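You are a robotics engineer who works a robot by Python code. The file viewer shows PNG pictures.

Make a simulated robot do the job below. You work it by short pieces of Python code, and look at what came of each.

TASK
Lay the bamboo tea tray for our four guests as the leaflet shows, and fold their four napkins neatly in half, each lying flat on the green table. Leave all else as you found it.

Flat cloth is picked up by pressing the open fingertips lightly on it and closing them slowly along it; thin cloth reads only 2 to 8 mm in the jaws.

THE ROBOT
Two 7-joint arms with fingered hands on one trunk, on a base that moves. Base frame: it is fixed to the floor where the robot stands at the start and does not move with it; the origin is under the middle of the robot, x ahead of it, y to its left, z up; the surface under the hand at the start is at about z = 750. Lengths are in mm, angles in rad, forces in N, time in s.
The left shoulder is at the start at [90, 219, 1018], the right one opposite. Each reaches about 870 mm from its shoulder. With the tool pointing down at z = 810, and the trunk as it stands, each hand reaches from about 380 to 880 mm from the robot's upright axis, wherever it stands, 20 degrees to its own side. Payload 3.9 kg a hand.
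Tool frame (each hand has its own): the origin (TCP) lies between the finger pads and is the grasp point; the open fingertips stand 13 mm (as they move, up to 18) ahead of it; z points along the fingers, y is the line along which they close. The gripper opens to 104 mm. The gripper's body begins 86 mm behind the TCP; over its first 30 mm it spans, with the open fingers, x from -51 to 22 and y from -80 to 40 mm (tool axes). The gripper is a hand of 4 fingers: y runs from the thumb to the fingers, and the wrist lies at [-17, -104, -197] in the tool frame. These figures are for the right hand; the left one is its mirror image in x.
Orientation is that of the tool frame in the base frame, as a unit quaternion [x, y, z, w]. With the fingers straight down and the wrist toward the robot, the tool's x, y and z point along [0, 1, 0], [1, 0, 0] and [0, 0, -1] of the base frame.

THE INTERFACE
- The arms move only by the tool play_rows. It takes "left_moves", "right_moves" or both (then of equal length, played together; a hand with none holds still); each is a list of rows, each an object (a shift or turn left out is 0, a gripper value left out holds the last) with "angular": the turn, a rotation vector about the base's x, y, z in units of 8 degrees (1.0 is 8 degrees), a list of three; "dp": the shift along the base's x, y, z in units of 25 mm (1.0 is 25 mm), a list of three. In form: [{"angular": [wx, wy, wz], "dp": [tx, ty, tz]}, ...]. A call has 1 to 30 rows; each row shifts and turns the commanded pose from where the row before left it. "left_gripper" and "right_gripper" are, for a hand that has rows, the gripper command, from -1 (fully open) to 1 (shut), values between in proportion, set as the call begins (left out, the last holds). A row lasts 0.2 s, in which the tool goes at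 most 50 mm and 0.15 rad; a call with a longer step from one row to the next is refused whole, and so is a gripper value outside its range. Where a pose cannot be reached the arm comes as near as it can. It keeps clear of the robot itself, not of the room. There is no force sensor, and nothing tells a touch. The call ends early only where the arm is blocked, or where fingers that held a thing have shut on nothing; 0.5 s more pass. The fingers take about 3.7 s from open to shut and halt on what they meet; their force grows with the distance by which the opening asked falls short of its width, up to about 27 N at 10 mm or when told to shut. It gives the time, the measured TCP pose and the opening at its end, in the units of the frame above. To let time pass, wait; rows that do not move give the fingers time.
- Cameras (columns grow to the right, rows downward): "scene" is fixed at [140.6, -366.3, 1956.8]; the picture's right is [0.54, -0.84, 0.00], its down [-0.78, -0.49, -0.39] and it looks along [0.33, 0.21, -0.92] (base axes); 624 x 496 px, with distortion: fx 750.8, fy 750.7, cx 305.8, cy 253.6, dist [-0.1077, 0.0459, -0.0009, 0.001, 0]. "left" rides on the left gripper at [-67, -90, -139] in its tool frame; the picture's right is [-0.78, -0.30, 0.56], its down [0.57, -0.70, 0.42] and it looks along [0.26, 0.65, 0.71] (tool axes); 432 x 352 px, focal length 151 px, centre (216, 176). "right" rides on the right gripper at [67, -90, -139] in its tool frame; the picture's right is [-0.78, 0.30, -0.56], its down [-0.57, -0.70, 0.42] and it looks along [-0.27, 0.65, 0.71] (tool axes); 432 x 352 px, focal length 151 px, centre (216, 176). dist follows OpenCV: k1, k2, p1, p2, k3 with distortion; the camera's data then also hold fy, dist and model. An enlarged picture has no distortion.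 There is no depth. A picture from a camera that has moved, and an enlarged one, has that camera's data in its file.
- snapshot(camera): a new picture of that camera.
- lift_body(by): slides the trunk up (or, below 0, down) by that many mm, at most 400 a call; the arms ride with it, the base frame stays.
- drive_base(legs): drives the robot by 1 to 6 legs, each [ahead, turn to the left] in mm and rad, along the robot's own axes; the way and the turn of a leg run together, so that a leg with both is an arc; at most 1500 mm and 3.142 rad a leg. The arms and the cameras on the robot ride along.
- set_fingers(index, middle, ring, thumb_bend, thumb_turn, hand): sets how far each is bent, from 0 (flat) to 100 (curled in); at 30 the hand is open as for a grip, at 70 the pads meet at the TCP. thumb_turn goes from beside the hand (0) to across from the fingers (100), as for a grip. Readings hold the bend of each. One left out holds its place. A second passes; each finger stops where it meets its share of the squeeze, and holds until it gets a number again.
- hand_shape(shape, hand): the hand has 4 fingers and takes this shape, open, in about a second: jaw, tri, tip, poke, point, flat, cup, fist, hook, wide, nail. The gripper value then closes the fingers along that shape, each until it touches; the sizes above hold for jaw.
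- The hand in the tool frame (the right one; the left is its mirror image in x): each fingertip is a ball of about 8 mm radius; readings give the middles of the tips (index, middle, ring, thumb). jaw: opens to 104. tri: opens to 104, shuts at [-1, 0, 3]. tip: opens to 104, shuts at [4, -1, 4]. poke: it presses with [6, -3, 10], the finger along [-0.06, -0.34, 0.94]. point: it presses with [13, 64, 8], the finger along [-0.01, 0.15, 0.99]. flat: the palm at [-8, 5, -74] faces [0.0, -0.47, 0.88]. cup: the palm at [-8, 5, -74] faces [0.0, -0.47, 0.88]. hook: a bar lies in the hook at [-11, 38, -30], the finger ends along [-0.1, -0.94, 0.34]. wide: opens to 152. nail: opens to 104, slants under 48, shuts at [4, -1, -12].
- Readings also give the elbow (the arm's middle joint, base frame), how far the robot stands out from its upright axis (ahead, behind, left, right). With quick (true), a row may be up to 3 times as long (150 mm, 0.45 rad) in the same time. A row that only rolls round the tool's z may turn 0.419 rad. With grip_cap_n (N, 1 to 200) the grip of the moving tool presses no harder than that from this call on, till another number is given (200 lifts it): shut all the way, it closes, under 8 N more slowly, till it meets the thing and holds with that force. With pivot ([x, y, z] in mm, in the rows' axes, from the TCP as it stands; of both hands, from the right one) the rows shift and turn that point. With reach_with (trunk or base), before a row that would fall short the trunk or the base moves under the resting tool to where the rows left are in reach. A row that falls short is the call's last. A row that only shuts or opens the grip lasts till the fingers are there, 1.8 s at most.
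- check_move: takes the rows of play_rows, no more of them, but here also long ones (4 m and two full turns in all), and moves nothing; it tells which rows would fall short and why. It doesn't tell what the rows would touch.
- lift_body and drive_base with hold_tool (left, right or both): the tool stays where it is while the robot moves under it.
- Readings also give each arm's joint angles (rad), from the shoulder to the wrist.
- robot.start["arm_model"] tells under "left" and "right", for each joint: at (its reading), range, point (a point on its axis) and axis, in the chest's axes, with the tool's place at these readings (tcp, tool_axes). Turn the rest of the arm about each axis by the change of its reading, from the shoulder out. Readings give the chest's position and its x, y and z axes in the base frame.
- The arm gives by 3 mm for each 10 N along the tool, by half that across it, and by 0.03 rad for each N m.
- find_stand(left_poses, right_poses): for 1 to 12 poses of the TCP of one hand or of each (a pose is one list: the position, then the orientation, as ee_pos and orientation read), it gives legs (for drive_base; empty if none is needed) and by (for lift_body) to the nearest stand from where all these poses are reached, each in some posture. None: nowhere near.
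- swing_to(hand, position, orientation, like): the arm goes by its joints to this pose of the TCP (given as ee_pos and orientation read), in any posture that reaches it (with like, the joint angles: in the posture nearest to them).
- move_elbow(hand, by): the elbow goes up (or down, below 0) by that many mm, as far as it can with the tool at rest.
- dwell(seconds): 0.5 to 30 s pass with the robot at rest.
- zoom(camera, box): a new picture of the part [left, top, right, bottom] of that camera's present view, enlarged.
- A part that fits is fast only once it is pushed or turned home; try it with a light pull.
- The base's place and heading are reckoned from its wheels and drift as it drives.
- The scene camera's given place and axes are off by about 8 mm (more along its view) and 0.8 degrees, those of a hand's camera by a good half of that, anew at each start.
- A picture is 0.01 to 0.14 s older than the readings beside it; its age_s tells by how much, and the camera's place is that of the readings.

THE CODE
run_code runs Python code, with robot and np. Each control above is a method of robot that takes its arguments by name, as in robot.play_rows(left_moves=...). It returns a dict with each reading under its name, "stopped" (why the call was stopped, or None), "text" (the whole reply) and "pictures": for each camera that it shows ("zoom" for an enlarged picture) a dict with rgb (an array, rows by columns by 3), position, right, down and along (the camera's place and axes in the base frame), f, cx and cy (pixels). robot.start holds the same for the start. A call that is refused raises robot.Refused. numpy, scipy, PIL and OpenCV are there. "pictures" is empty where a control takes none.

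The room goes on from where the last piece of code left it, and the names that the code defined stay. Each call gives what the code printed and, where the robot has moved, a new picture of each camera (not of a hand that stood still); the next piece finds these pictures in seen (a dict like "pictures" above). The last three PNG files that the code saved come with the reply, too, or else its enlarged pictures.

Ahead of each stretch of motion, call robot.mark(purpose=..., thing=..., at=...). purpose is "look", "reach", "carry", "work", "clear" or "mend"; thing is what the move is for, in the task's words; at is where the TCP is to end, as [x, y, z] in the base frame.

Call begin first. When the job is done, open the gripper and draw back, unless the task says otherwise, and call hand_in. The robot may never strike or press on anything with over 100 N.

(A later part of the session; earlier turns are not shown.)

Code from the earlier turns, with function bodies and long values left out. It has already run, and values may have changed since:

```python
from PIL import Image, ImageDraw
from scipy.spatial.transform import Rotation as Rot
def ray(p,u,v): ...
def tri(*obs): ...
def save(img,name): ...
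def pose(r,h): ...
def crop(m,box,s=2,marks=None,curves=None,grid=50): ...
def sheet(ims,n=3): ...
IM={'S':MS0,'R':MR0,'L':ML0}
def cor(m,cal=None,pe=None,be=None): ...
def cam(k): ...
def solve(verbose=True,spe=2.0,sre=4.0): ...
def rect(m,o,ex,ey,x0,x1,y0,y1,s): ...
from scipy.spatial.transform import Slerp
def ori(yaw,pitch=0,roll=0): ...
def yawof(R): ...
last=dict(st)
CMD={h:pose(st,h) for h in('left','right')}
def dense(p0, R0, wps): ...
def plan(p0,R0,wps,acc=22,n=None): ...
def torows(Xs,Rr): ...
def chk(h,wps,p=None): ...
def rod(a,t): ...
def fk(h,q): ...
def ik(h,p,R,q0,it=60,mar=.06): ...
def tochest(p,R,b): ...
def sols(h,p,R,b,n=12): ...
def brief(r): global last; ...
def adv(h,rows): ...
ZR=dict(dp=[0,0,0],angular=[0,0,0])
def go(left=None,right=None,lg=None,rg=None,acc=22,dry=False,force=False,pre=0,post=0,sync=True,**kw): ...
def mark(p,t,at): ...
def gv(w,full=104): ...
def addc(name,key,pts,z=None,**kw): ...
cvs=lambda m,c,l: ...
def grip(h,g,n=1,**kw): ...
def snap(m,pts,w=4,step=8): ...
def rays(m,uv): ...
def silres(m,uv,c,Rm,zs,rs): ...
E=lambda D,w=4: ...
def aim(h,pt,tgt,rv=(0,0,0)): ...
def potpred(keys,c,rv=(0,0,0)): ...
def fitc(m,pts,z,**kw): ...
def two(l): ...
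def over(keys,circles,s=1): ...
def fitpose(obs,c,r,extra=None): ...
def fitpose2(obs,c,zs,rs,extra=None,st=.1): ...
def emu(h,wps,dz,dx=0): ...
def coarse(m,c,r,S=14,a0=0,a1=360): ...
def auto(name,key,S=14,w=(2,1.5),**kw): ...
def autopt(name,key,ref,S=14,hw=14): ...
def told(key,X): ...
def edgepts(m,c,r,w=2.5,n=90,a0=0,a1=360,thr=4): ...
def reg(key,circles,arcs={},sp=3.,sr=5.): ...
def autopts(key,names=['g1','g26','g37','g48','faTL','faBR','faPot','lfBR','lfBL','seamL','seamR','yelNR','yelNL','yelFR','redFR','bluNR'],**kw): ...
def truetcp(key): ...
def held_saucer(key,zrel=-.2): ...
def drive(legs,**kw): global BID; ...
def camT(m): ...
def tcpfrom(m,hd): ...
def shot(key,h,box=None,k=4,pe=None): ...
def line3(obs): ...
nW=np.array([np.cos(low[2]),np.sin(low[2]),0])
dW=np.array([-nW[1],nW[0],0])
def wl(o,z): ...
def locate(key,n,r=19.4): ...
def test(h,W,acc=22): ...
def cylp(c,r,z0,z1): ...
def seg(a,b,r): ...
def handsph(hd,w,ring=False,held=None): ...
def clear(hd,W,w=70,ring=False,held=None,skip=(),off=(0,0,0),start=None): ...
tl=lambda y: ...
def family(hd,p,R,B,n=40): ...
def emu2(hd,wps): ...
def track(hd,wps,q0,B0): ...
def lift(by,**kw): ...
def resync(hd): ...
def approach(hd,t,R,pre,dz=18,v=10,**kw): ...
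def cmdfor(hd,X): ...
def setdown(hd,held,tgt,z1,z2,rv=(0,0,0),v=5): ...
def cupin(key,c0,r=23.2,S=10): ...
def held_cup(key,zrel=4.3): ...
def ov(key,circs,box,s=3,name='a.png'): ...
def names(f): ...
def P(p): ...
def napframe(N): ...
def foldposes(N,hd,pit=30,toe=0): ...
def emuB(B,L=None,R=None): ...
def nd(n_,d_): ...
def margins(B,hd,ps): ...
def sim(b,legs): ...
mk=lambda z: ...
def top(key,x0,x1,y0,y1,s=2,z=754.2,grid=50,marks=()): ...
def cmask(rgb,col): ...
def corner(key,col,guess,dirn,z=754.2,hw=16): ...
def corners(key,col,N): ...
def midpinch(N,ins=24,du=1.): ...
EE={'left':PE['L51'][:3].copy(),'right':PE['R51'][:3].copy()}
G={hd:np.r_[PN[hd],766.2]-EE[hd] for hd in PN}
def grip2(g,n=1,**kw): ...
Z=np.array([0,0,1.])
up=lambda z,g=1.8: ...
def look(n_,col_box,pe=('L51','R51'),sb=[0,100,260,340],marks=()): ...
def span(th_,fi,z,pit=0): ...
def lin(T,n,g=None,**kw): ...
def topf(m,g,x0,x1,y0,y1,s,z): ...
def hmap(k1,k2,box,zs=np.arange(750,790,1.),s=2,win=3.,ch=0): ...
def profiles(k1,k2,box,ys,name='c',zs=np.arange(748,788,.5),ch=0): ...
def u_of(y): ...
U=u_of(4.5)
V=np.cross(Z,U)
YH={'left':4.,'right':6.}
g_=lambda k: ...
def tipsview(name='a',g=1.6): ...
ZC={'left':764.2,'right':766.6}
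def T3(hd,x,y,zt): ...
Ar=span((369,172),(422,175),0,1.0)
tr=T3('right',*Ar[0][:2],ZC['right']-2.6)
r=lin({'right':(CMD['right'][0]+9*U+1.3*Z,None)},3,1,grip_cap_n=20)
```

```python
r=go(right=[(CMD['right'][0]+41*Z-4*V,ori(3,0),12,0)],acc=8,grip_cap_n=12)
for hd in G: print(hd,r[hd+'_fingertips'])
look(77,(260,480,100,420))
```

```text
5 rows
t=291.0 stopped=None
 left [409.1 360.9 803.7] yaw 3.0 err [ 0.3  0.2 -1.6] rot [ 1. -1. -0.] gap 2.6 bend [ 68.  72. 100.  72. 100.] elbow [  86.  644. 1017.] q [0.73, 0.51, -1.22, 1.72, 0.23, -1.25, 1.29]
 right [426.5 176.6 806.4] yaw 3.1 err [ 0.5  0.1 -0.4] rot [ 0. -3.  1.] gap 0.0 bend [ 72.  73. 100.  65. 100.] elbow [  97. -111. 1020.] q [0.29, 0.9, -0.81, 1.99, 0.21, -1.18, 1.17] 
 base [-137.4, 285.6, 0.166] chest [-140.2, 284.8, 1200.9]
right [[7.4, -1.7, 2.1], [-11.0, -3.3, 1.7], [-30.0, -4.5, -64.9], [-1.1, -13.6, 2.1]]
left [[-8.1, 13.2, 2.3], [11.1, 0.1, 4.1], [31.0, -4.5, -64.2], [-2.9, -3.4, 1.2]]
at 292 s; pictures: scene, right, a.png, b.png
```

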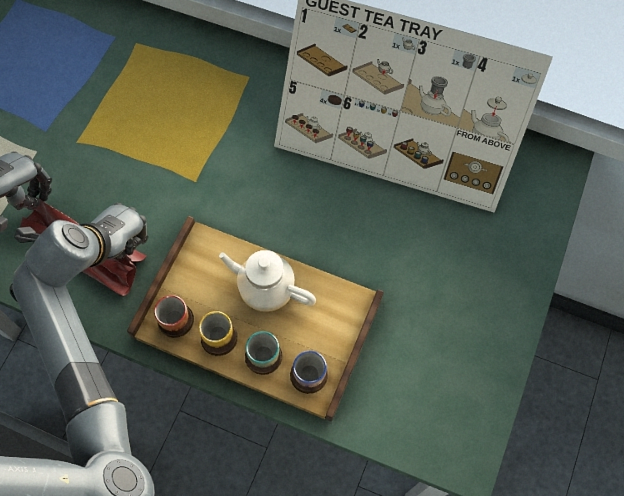

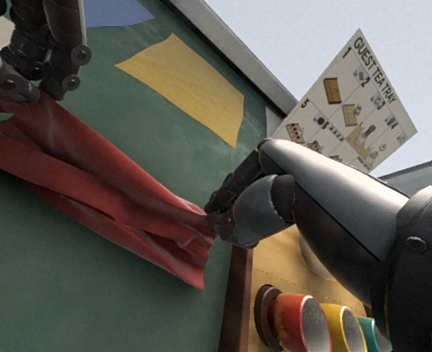

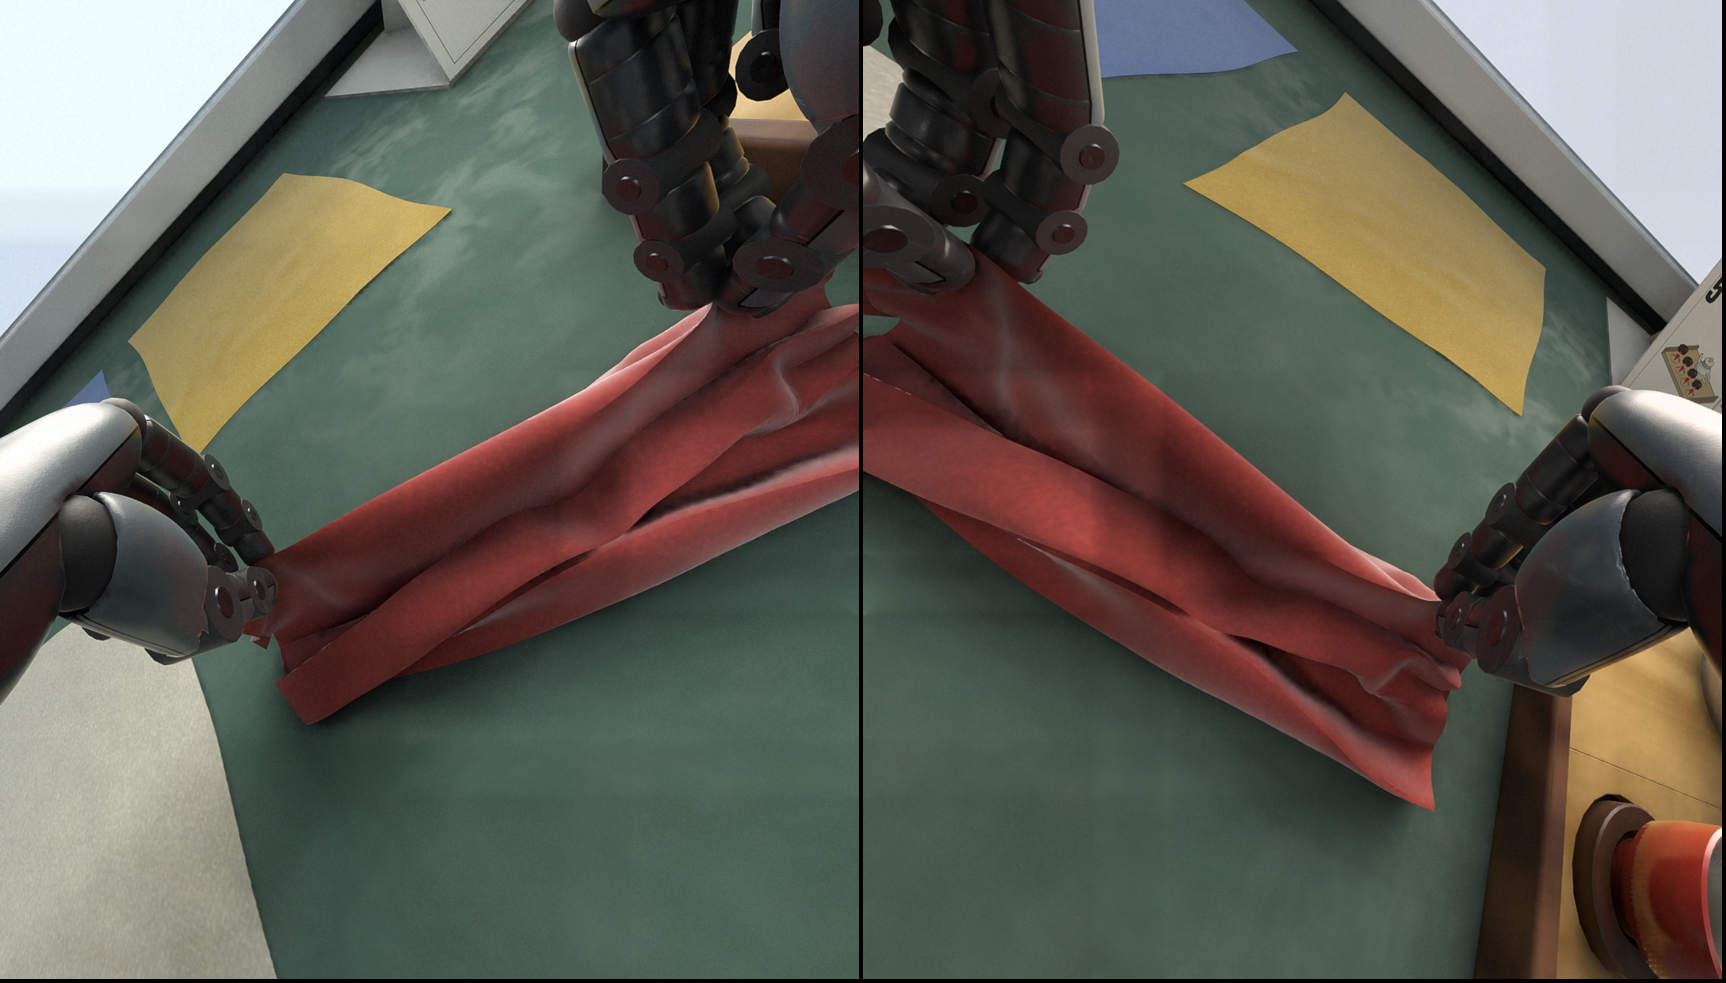

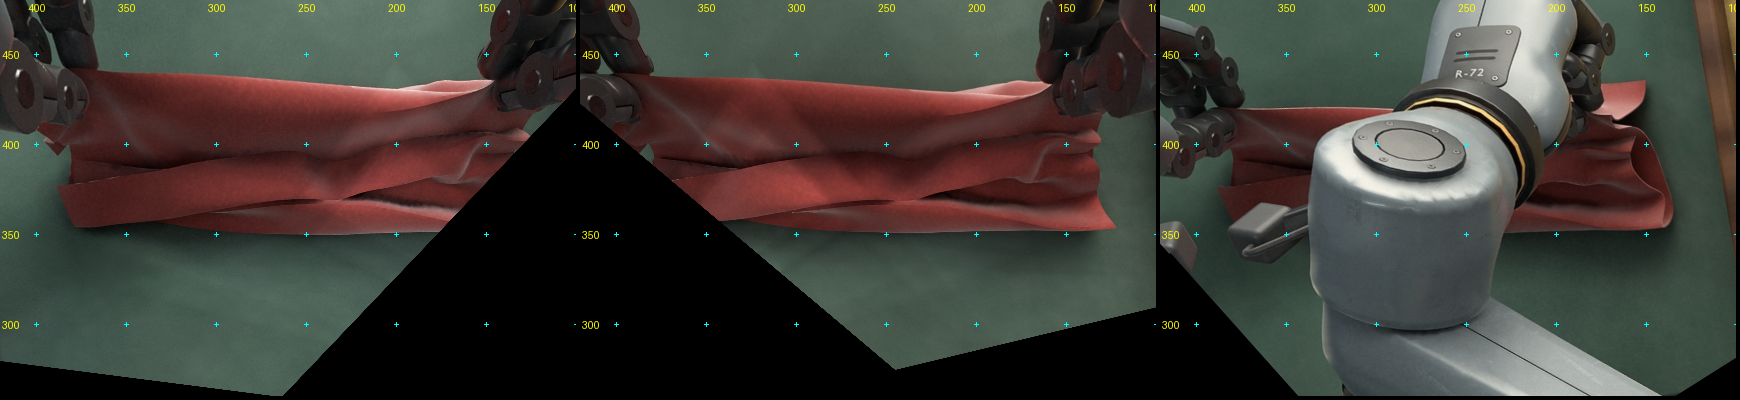

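```python
U=u_of(5);V=np.cross(Z,U)
HT={'left':np.array([462,364,988.]),'right':np.array([484,173,988.])}
Wd={hd:[(CMD[hd][0]+110*Z+10*U,None,30,50),(HT[hd]-EE[hd],ori(YH[hd]-1),30,0)] for hd in G}
mark('mend','red napkin',list(map(float,Wd['right'][-1][0])))
r=go(left=Wd['left'],right=Wd['right'],acc=10)
look(78,(260,560,100,420),sb=[0,60,260,320]);save(IM['S78'],'b')
```

```text
10 rows
t=295.1 stopped=None
 left [472.3 365.4 984.7] yaw 2.9 err [ 0.9 -0.2 -1.6] rot [ 1. -1. -1.] gap 2.6 bend [ 68.  72. 100.  72. 100.] elbow [ 146.  633. 1090.] q [1.02, 0.51, -0.97, 1.74, 0.56, -1.49, 1.11]
 right [493.7 178.5 987.2] yaw 4.9 err [ 0.5  0.2 -0.3] rot [-3. -0. -1.] gap 0.0 bend [ 72.  73. 100.  65. 100.] elbow [ 170.  -99. 1080.] q [0.62, 0.96, -0.6, 2.02, 0.65, -1.46, 0.97] 
 base [-137.4, 285.6, 0.166] chest [-140.2, 284.8, 1200.5]
at 297 s; pictures: scene, right, left, a.png, b.png
```

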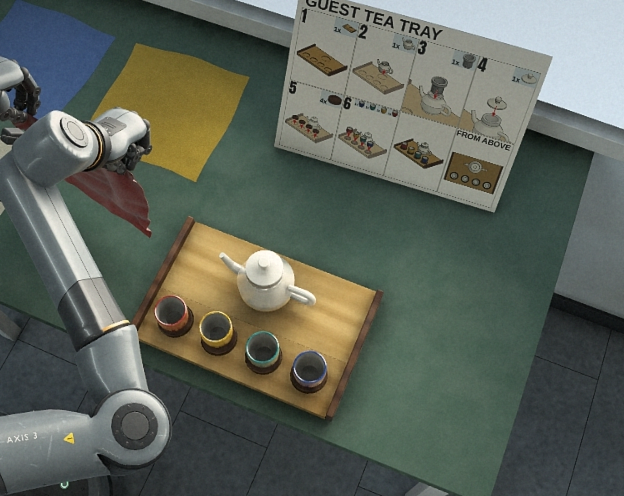

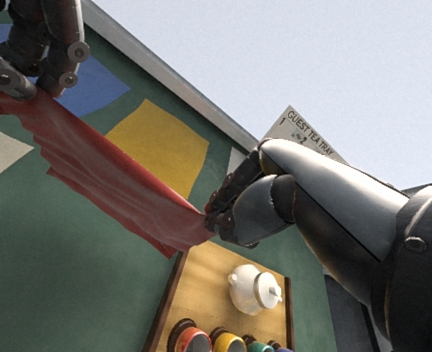

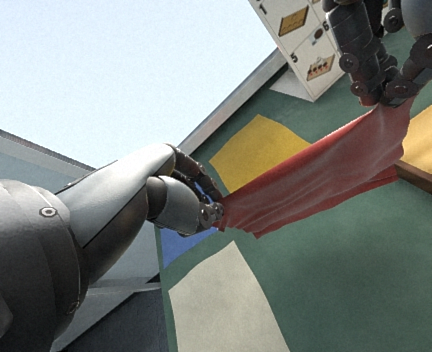

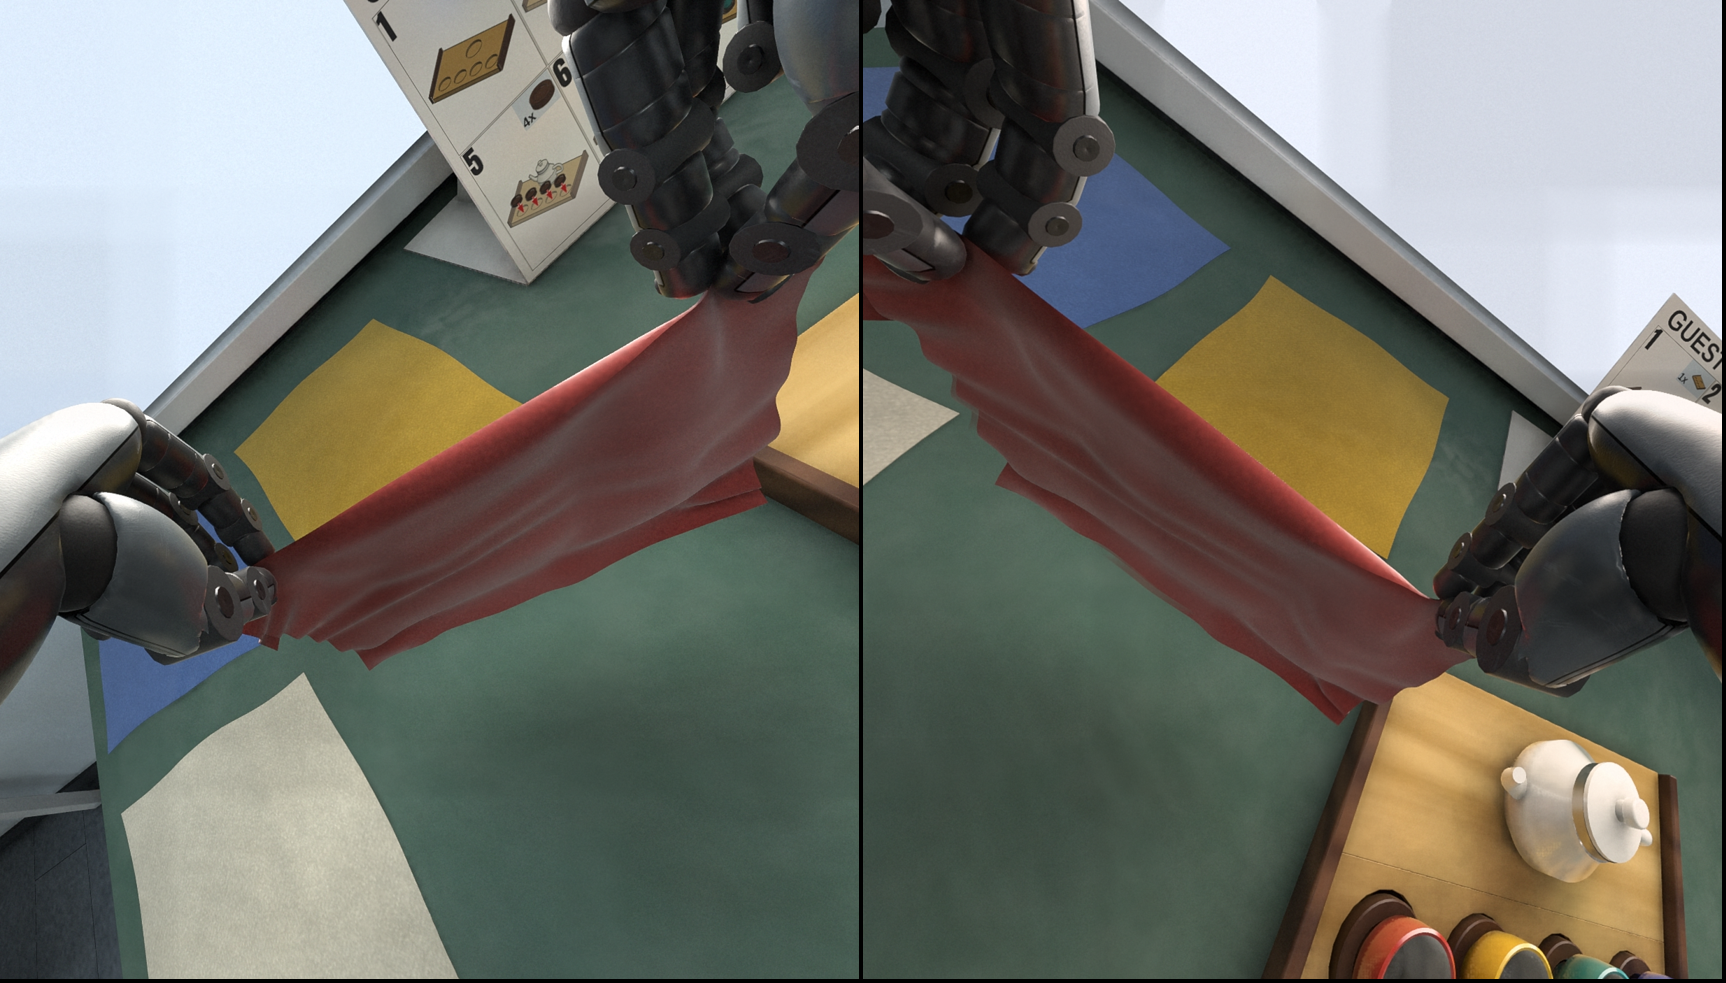

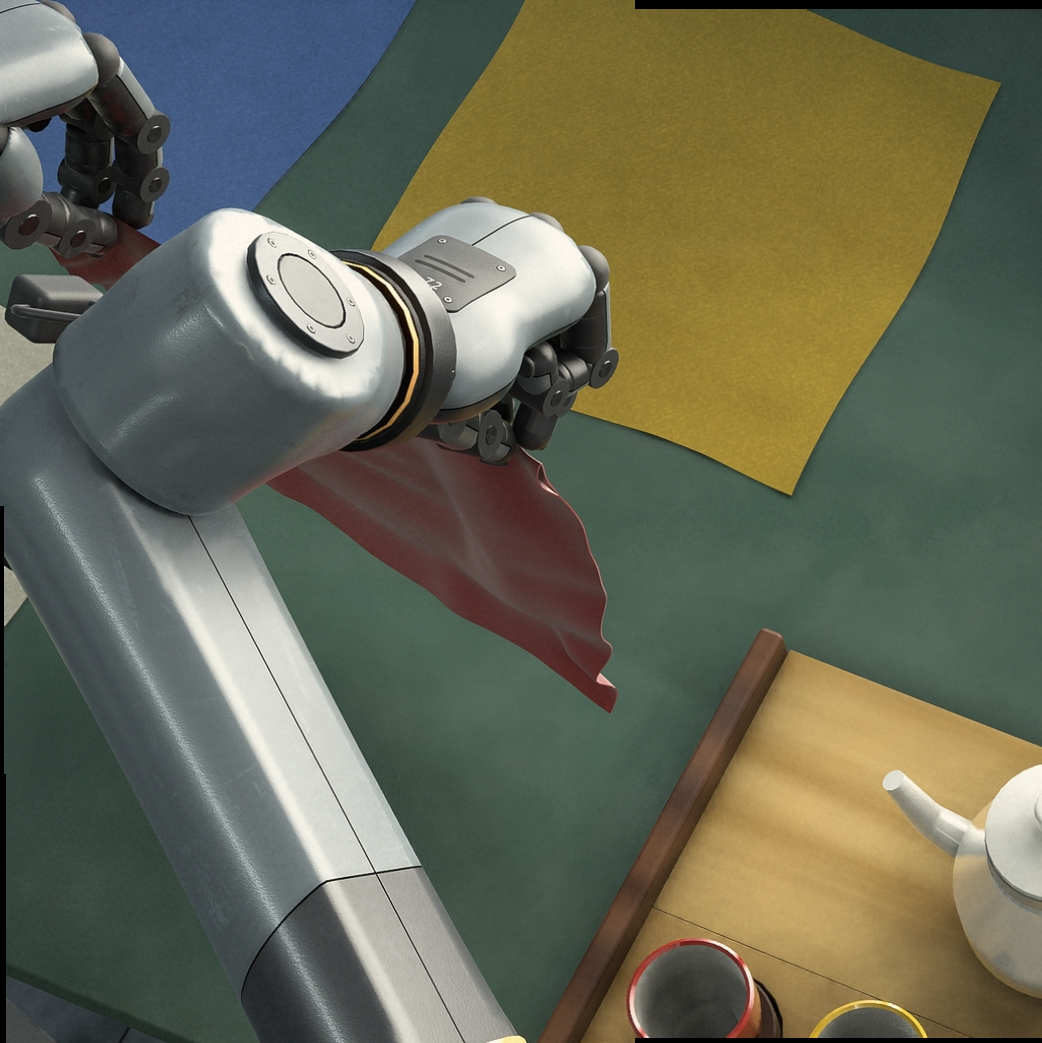

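```python
cL,cR,cS=cam('L78'),cam('R78'),cam('S78')
nr,e=tri((cL,500+765/.7,503/.7),(cR,(1341-863)/.7,723/.7),(cS,611,712));print('NR',nr,e)
print('NL',tri((cL,500+369/.7,670/.7),(cR,(995-863)/.7,485/.7)))
print(truetcp('L78')[0],truetcp('R78')[0])
for uv in [(525,450),(543,465),(546,485),(575,512),(597,565),(607,598),(601,638),(611,646),(597,678),(603,676),(615,688),(611,712)]:
    o_,d_=ray(cS,*uv);t_=((nr-o_)@V)/(d_@V);X=o_+t_*d_;print(uv,round(float(X@U),1),round(float(X[2]),1))
z1=P(robot.zoom(camera='scene',box=[105,160,209,243]))
save(sheet([up(z1,1.6),up(P(robot.zoom(camera='left',box=[195,170,285,243])),1.8)],2),'a')
```

```text
NR [451.4 140.3 811.7] [2.2, 2.4, 0.4]
NL (array([463.7, 388.8, 790. ]), [0.0, 0.0])
[462.9 364.  986.5] [484.4 173.1 987.7]
(525, 450) 474.8 1015.1
(543, 465) 479.7 996.5
(546, 485) 477.4 985.1
(575, 512) 485.1 951.6
(597, 565) 485.0 907.8
(607, 598) 483.3 881.9
(601, 638) 472.3 864.6
(611, 646) 475.4 851.5
(597, 678) 462.2 845.2
(603, 676) 465.4 841.1
(615, 688) 468.6 823.5
(611, 712) 461.5 812.7
at 297 s; pictures: a.png
```

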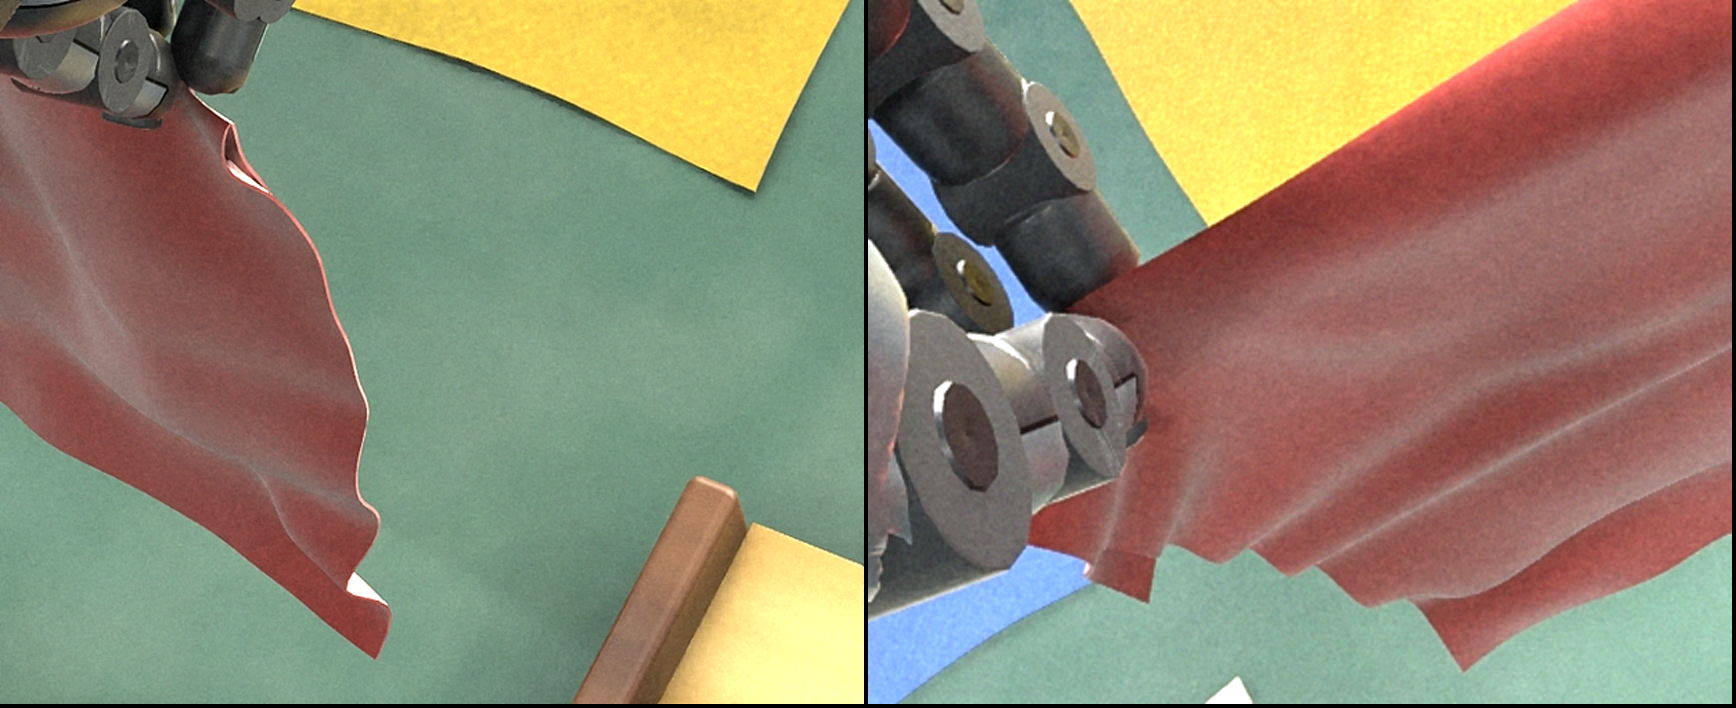

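```python
import inspect
look(79,(200,650,50,500))
s=P(robot.snapshot(camera='scene'));save(up(s,1.0) if False else s['rgb'],'c')
brief(last)
```

```text
t=295.1 stopped=None
 left [472.3 365.4 984.7] yaw 2.9 err [ 0.9 -0.2 -1.6] rot [ 1. -1. -1.] gap 2.6 bend [ 68.  72. 100.  72. 100.] elbow [ 146.  633. 1090.] q [1.02, 0.51, -0.97, 1.74, 0.56, -1.49, 1.11]
 right [493.7 178.5 987.2] yaw 4.9 err [ 0.5  0.2 -0.3] rot [-3. -0. -1.] gap 0.0 bend [ 72.  73. 100.  65. 100.] elbow [ 170.  -99. 1080.] q [0.62, 0.96, -0.6, 2.02, 0.65, -1.46, 0.97] 
 base [-137.4, 285.6, 0.166] chest [-140.2, 284.8, 1200.5]
at 297 s; pictures: a.png, c.png
```

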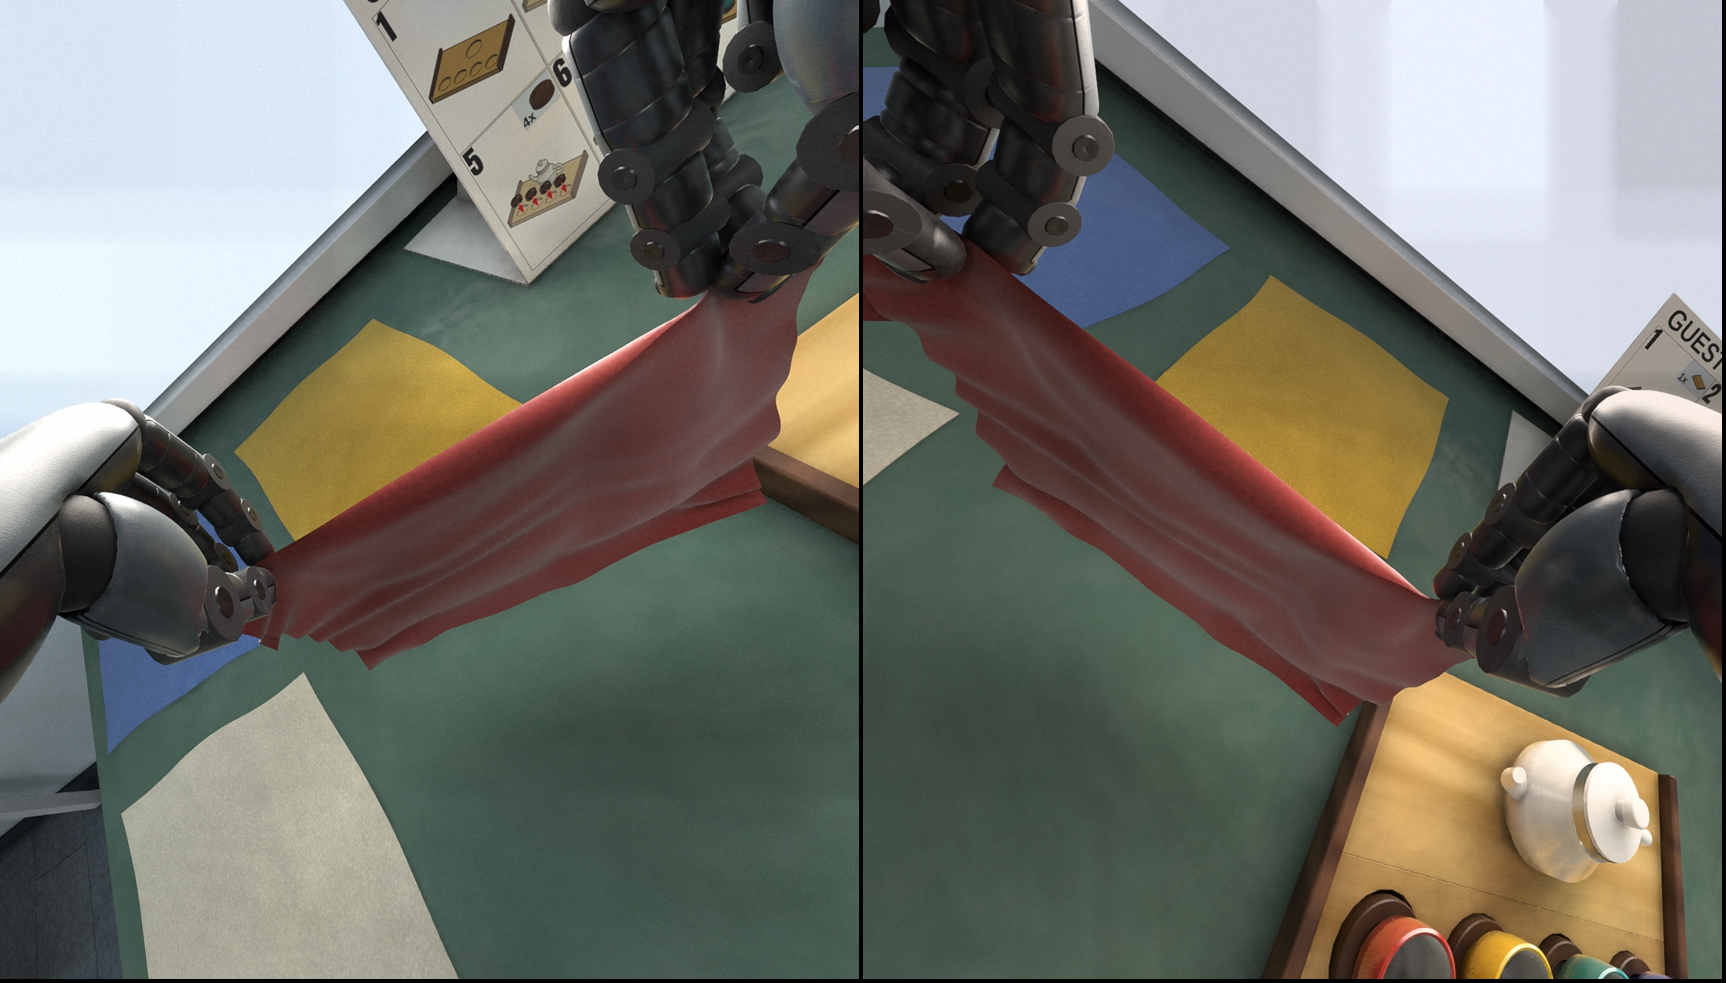

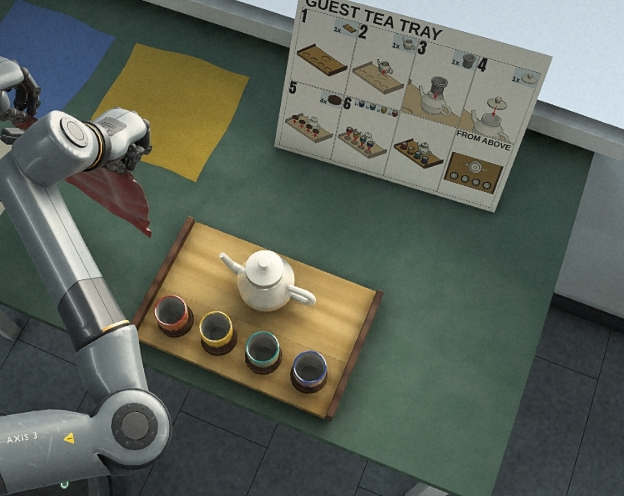

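```python
ks=[k for k in IM if k[0]=='L' and k[1:].isdigit() and int(k[1:])>=51]
print(ks)
def lab(a,t):
    im=Image.fromarray(np.array(a));ImageDraw.Draw(im).text((4,4),t,fill=(255,255,0));return np.array(im)
ims=[lab(crop(IM[k],[500,200,1728,1400],.33,grid=0),k) for k in ks]
save(sheet(ims[:15],5),'a');save(sheet(ims[15:],5),'b')
```

```text
['L51', 'L52', 'L53', 'L54', 'L55', 'L56', 'L57', 'L58', 'L59', 'L60', 'L61', 'L62', 'L63', 'L64', 'L65', 'L66', 'L68', 'L69', 'L70', 'L71', 'L72', 'L73', 'L74', 'L75', 'L76', 'L77', 'L78', 'L79']
at 297 s; pictures: none, as the robot has not moved
```

View /workdir/runs/start0/a.png

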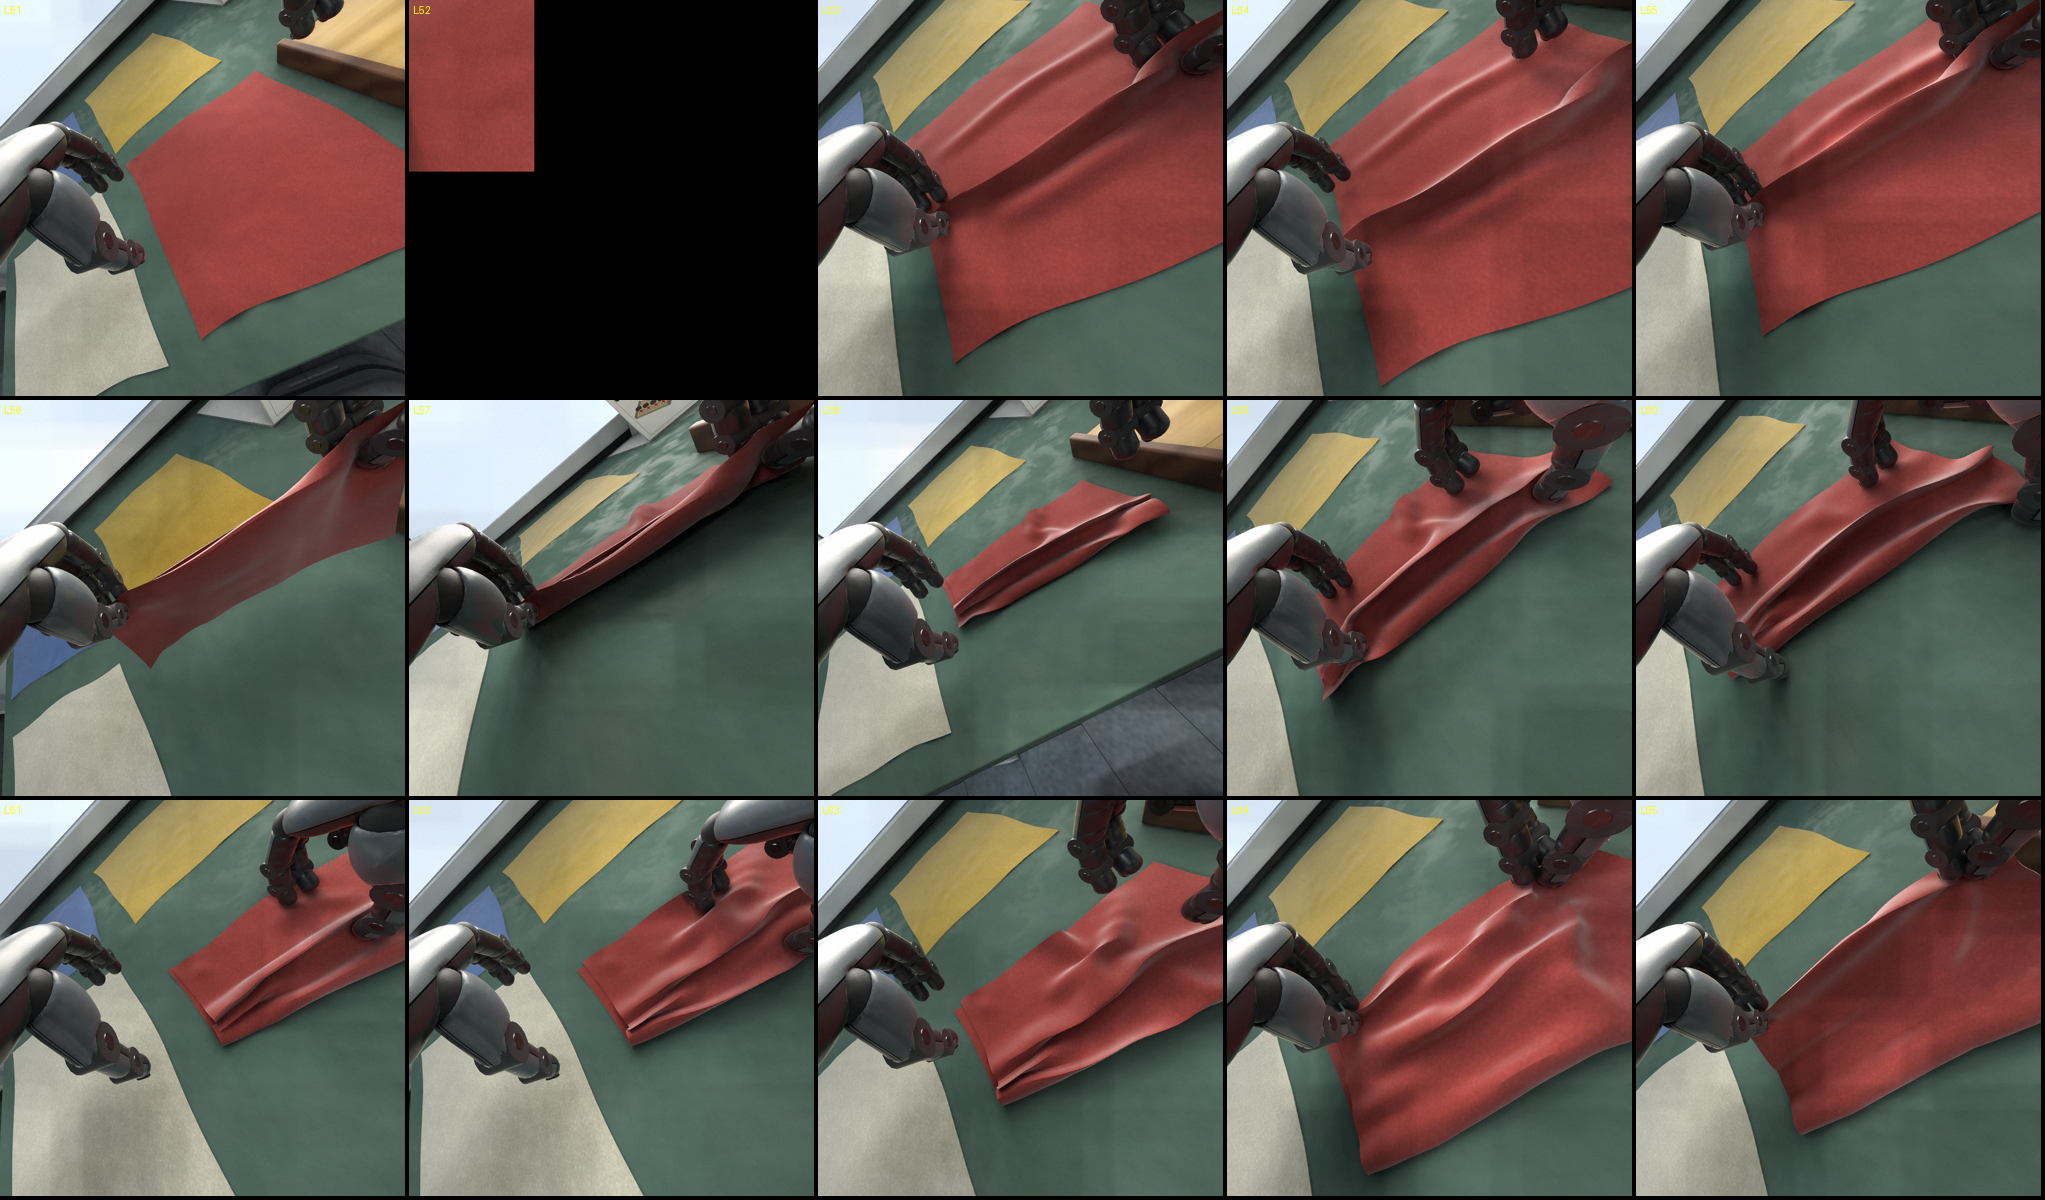

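View /workdir/runs/start0/b.png

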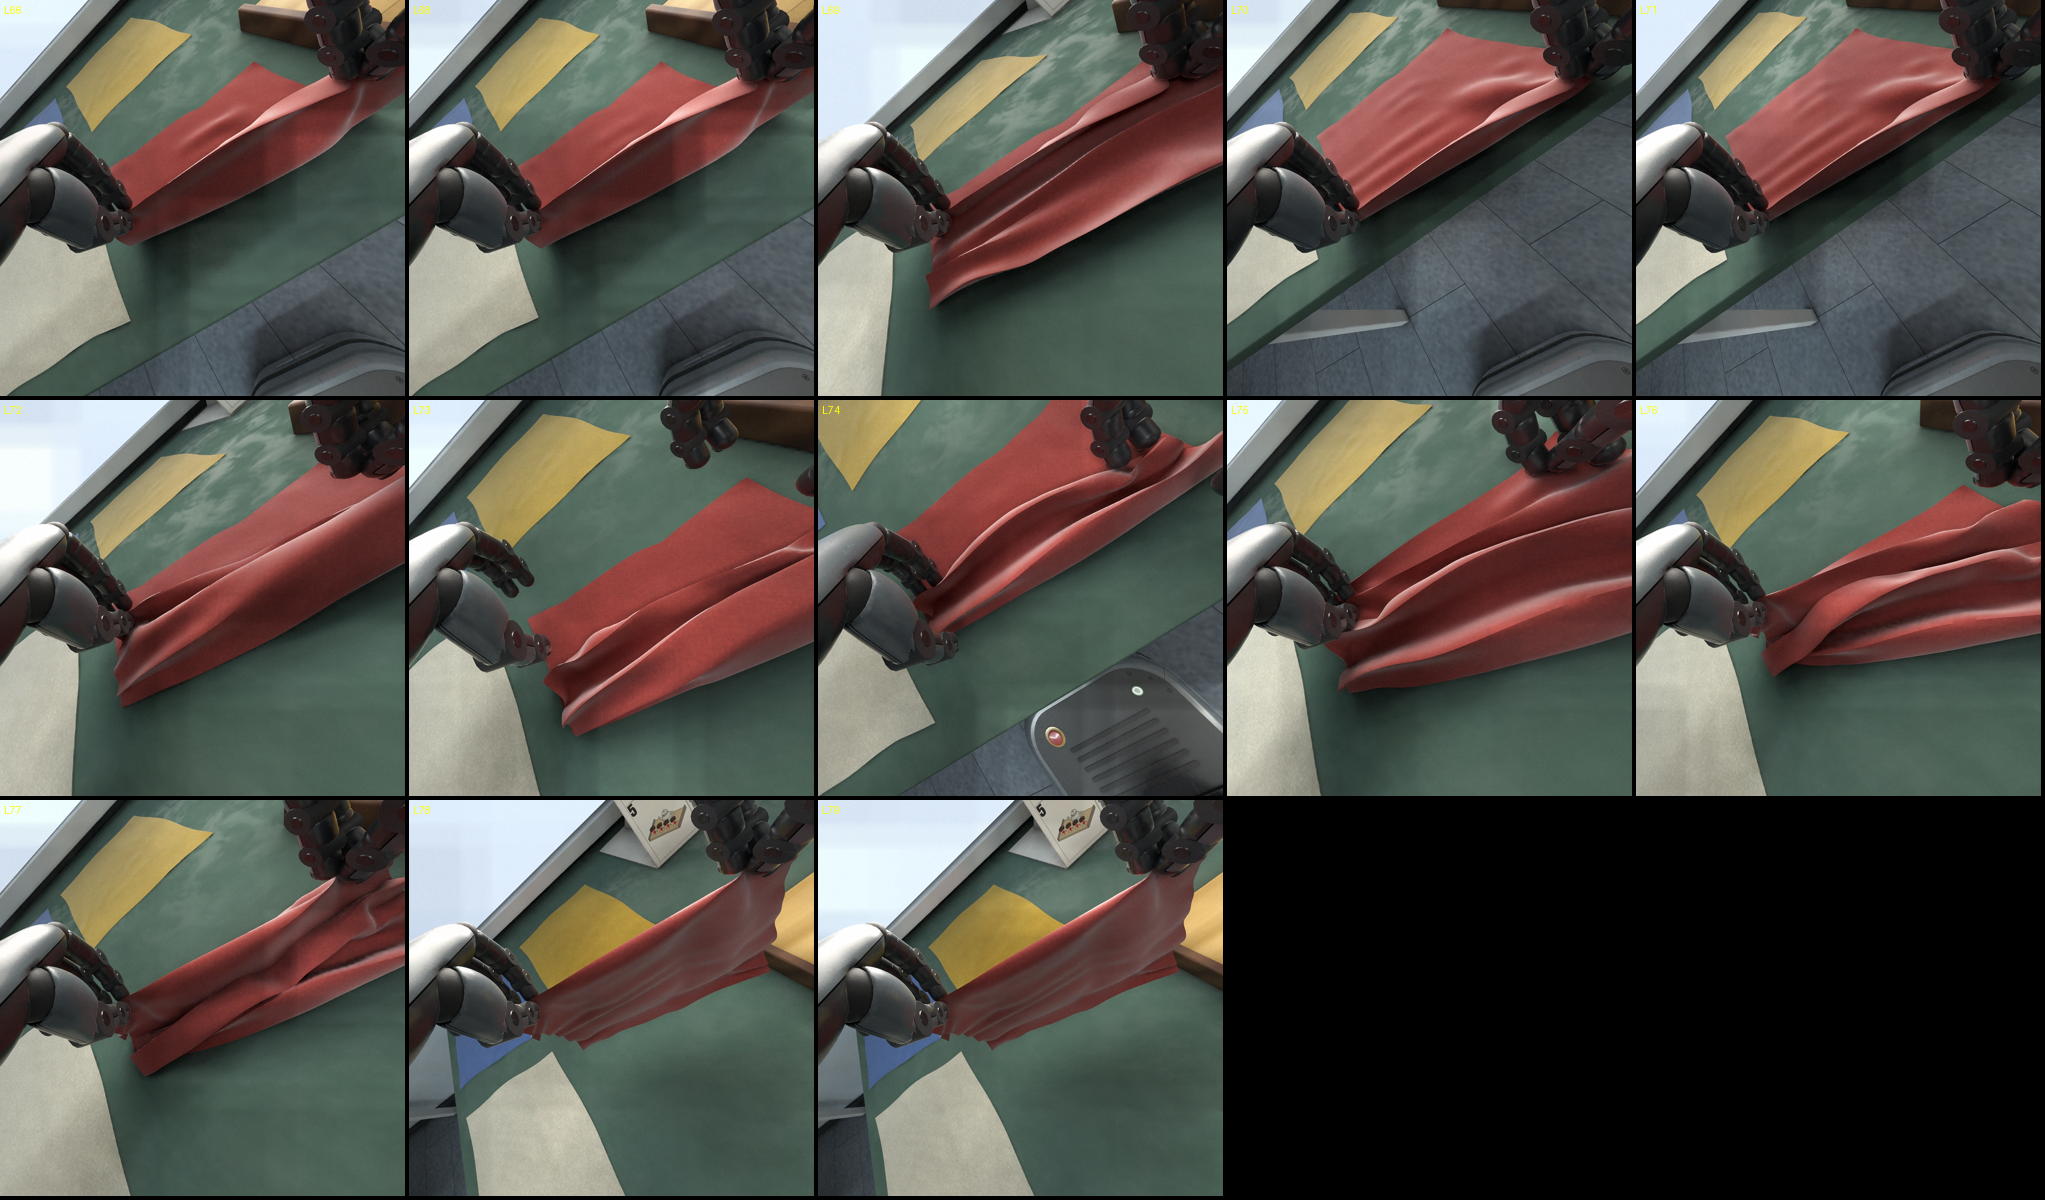

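```python
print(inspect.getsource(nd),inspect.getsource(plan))
def TP(hd,n_,d_,h_):
    xy=nd(n_,d_);return np.array([xy[0],xy[1],754.2+h_])-EE[hd]
def ND(p_): return np.array([np.dot(p_[:2],nW[:2]),np.dot(p_[:2],dW[:2])])
for hd in('left','right'): print(hd,ND(CMD[hd][0]+EE[hd]),CMD[hd][0],yawof(CMD[hd][1]))
dL,dR=291.5,100.5
RL,RR=ori(6.3,0),ori(8.3,0)
WL=[(TP('left',402,dL,214),RL,22,14),(TP('left',457,dL,174),RL,16,20),(TP('left',566,dL,76),RL,16,0)]
WR=[(TP('right',402,dR,197),RR,22,14),(TP('right',455,dR,158),RR,16,20),(TP('right',557,dR,66),RR,16,0)]
go(left=WL,right=WR,dry=True,acc=10)
rl=plan(*CMD['left'],WL,10);rr=plan(*CMD['right'],WR,10);print(len(rl),len(rr))
```

```text
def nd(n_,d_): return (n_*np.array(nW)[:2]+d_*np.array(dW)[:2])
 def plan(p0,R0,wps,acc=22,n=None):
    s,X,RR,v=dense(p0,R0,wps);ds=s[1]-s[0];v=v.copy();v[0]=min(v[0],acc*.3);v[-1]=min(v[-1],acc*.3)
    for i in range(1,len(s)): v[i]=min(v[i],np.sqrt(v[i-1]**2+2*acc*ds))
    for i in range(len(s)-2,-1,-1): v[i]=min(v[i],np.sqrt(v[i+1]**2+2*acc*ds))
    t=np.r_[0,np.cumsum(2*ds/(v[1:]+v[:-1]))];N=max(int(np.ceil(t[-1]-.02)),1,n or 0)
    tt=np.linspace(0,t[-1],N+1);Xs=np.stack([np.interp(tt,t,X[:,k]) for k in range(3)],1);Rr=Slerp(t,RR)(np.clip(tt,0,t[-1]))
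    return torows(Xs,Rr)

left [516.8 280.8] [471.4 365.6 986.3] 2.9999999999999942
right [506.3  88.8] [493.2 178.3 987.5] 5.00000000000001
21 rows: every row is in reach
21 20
at 297 s; pictures: scene
```

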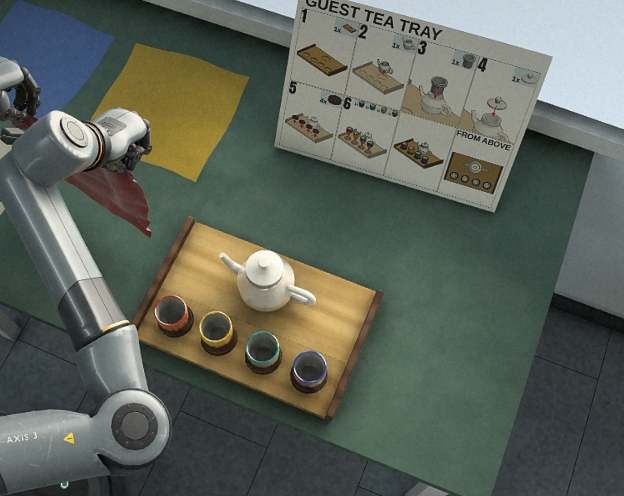

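```python
def path2(wps,acc=10):
    """wps: list of (pL,RL,pR,RR,speed,blend); common timing for both hands"""
    K=[(CMD['left'][0],CMD['left'][1],CMD['right'][0],CMD['right'][1])]+[w[:4] for w in wps]
    Q=np.array([np.r_[k[0],k[2]] for k in K]);seg=[]
    for i in range(len(K)-1):
        l_=max(np.linalg.norm(Q[i+1,:3]-Q[i,:3]),np.linalg.norm(Q[i+1,3:]-Q[i,3:]))
        a_=max((K[i+1][1]*K[i][1].inv()).magnitude(),(K[i+1][3]*K[i][3].inv()).magnitude())
        seg.append(max(l_,a_*260,1e-3))
    S_=np.r_[0,np.cumsum(seg)];s=np.linspace(0,S_[-1],600);ds=s[1]-s[0]
    X=np.stack([np.interp(s,S_,Q[:,k]) for k in range(6)],1)
    for i in range(1,len(K)-1):
        b=min(wps[i-1][5],.49*seg[i-1],.49*seg[i])
        if b<=0: continue
        m=np.abs(s-S_[i])<b;t=((s[m]-S_[i]+b)/(2*b))[:,None]
        A=Q[i]+(Q[i-1]-Q[i])*b/seg[i-1];B=Q[i]+(Q[i+1]-Q[i])*b/seg[i]
        X[m]=(1-t)**2*A+2*t*(1-t)*Q[i]+t**2*B
    v=np.array([wps[min(np.searchsorted(S_,a,'right')-1,len(wps)-1)][4] for a in s],float);v[0]=min(v[0],acc*.3);v[-1]=min(v[-1],acc*.3)
    for i in range(1,len(s)): v[i]=min(v[i],np.sqrt(v[i-1]**2+2*acc*ds))
    for i in range(len(s)-2,-1,-1): v[i]=min(v[i],np.sqrt(v[i+1]**2+2*acc*ds))
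    t=np.r_[0,np.cumsum(2*ds/(v[1:]+v[:-1]))];N=max(int(np.ceil(t[-1]-.02)),1);tt=np.linspace(0,t[-1],N+1)
    ss=np.clip(np.interp(tt,t,s),0,S_[-1]);Xs=np.stack([np.interp(ss,s,X[:,k]) for k in range(6)],1)
    RLs=Slerp(S_,Rot.concatenate([k[1] for k in K]))(ss);RRs=Slerp(S_,Rot.concatenate([k[3] for k in K]))(ss)
    return {'left':torows(Xs[:,:3],RLs),'right':torows(Xs[:,3:],RRs)},Xs
def go2(wps,acc=10,g=None,dry=False,post=0,**kw):
    rows,Xs=path2(wps,acc);rows={h:r+[ZR]*post for h,r in rows.items()}
    a={h+'_moves':r for h,r in rows.items()};n=len(rows['left']);assert n<=30,n
    dd=np.linalg.norm(Xs[:,:3]+EE['left']-Xs[:,3:]-EE['right'],axis=1)
    c=robot.check_move(**a);ok='every row is in reach' in c['text']
    print(n,'rows; hand distance %.1f..%.1f'%(dd.min(),dd.max()),'' if ok else c['text'].split('\n')[0])
    if dry: return
    if not ok: raise RuntimeError('not in reach')
    if g is not None: a['left_gripper']=a['right_gripper']=float(g)
    r=robot.play_rows(**a,**kw)
    for h in rows: CMD[h]=adv(h,rows[h])
    brief(r)
    if r['stopped']:
        print(r['text'])
        for h in rows: CMD[h]=pose(r,h)
        raise RuntimeError('stopped')
    return r
W=[(a[0],a[1],b[0],b[1],a[2],a[3]) for a,b in zip(WL,WR)]
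mark('work','fold the red napkin in half',WR[-1][0])
go2(W)
look(80,(250,620,80,460))
```

```text
21 rows; hand distance 191.5..192.3 
t=301.3 stopped=None
 left [518.8 383.9 826.7] yaw 6.2 err [ 0.7 -0.5 -1.8] rot [ 0. -0. -2.] gap 2.6 bend [ 68.  72. 100.  72. 100.] elbow [ 136.  601. 1050.] q [0.93, 0.38, -1.14, 1.31, 0.41, -1.12, 1.16]
 right [541.5 198.5 819.5] yaw 8.4 err [ 0.2  0.1 -0.2] rot [-4.  1.  2.] gap 0.0 bend [ 72.  73. 100.  65. 100.] elbow [ 169.  -53. 1032.] q [0.59, 0.74, -0.82, 1.58, 0.44, -1.05, 0.91] 
 base [-137.4, 285.6, 0.166] chest [-140.4, 284.8, 1201.3]
at 302 s; pictures: scene, right, left, a.png
```

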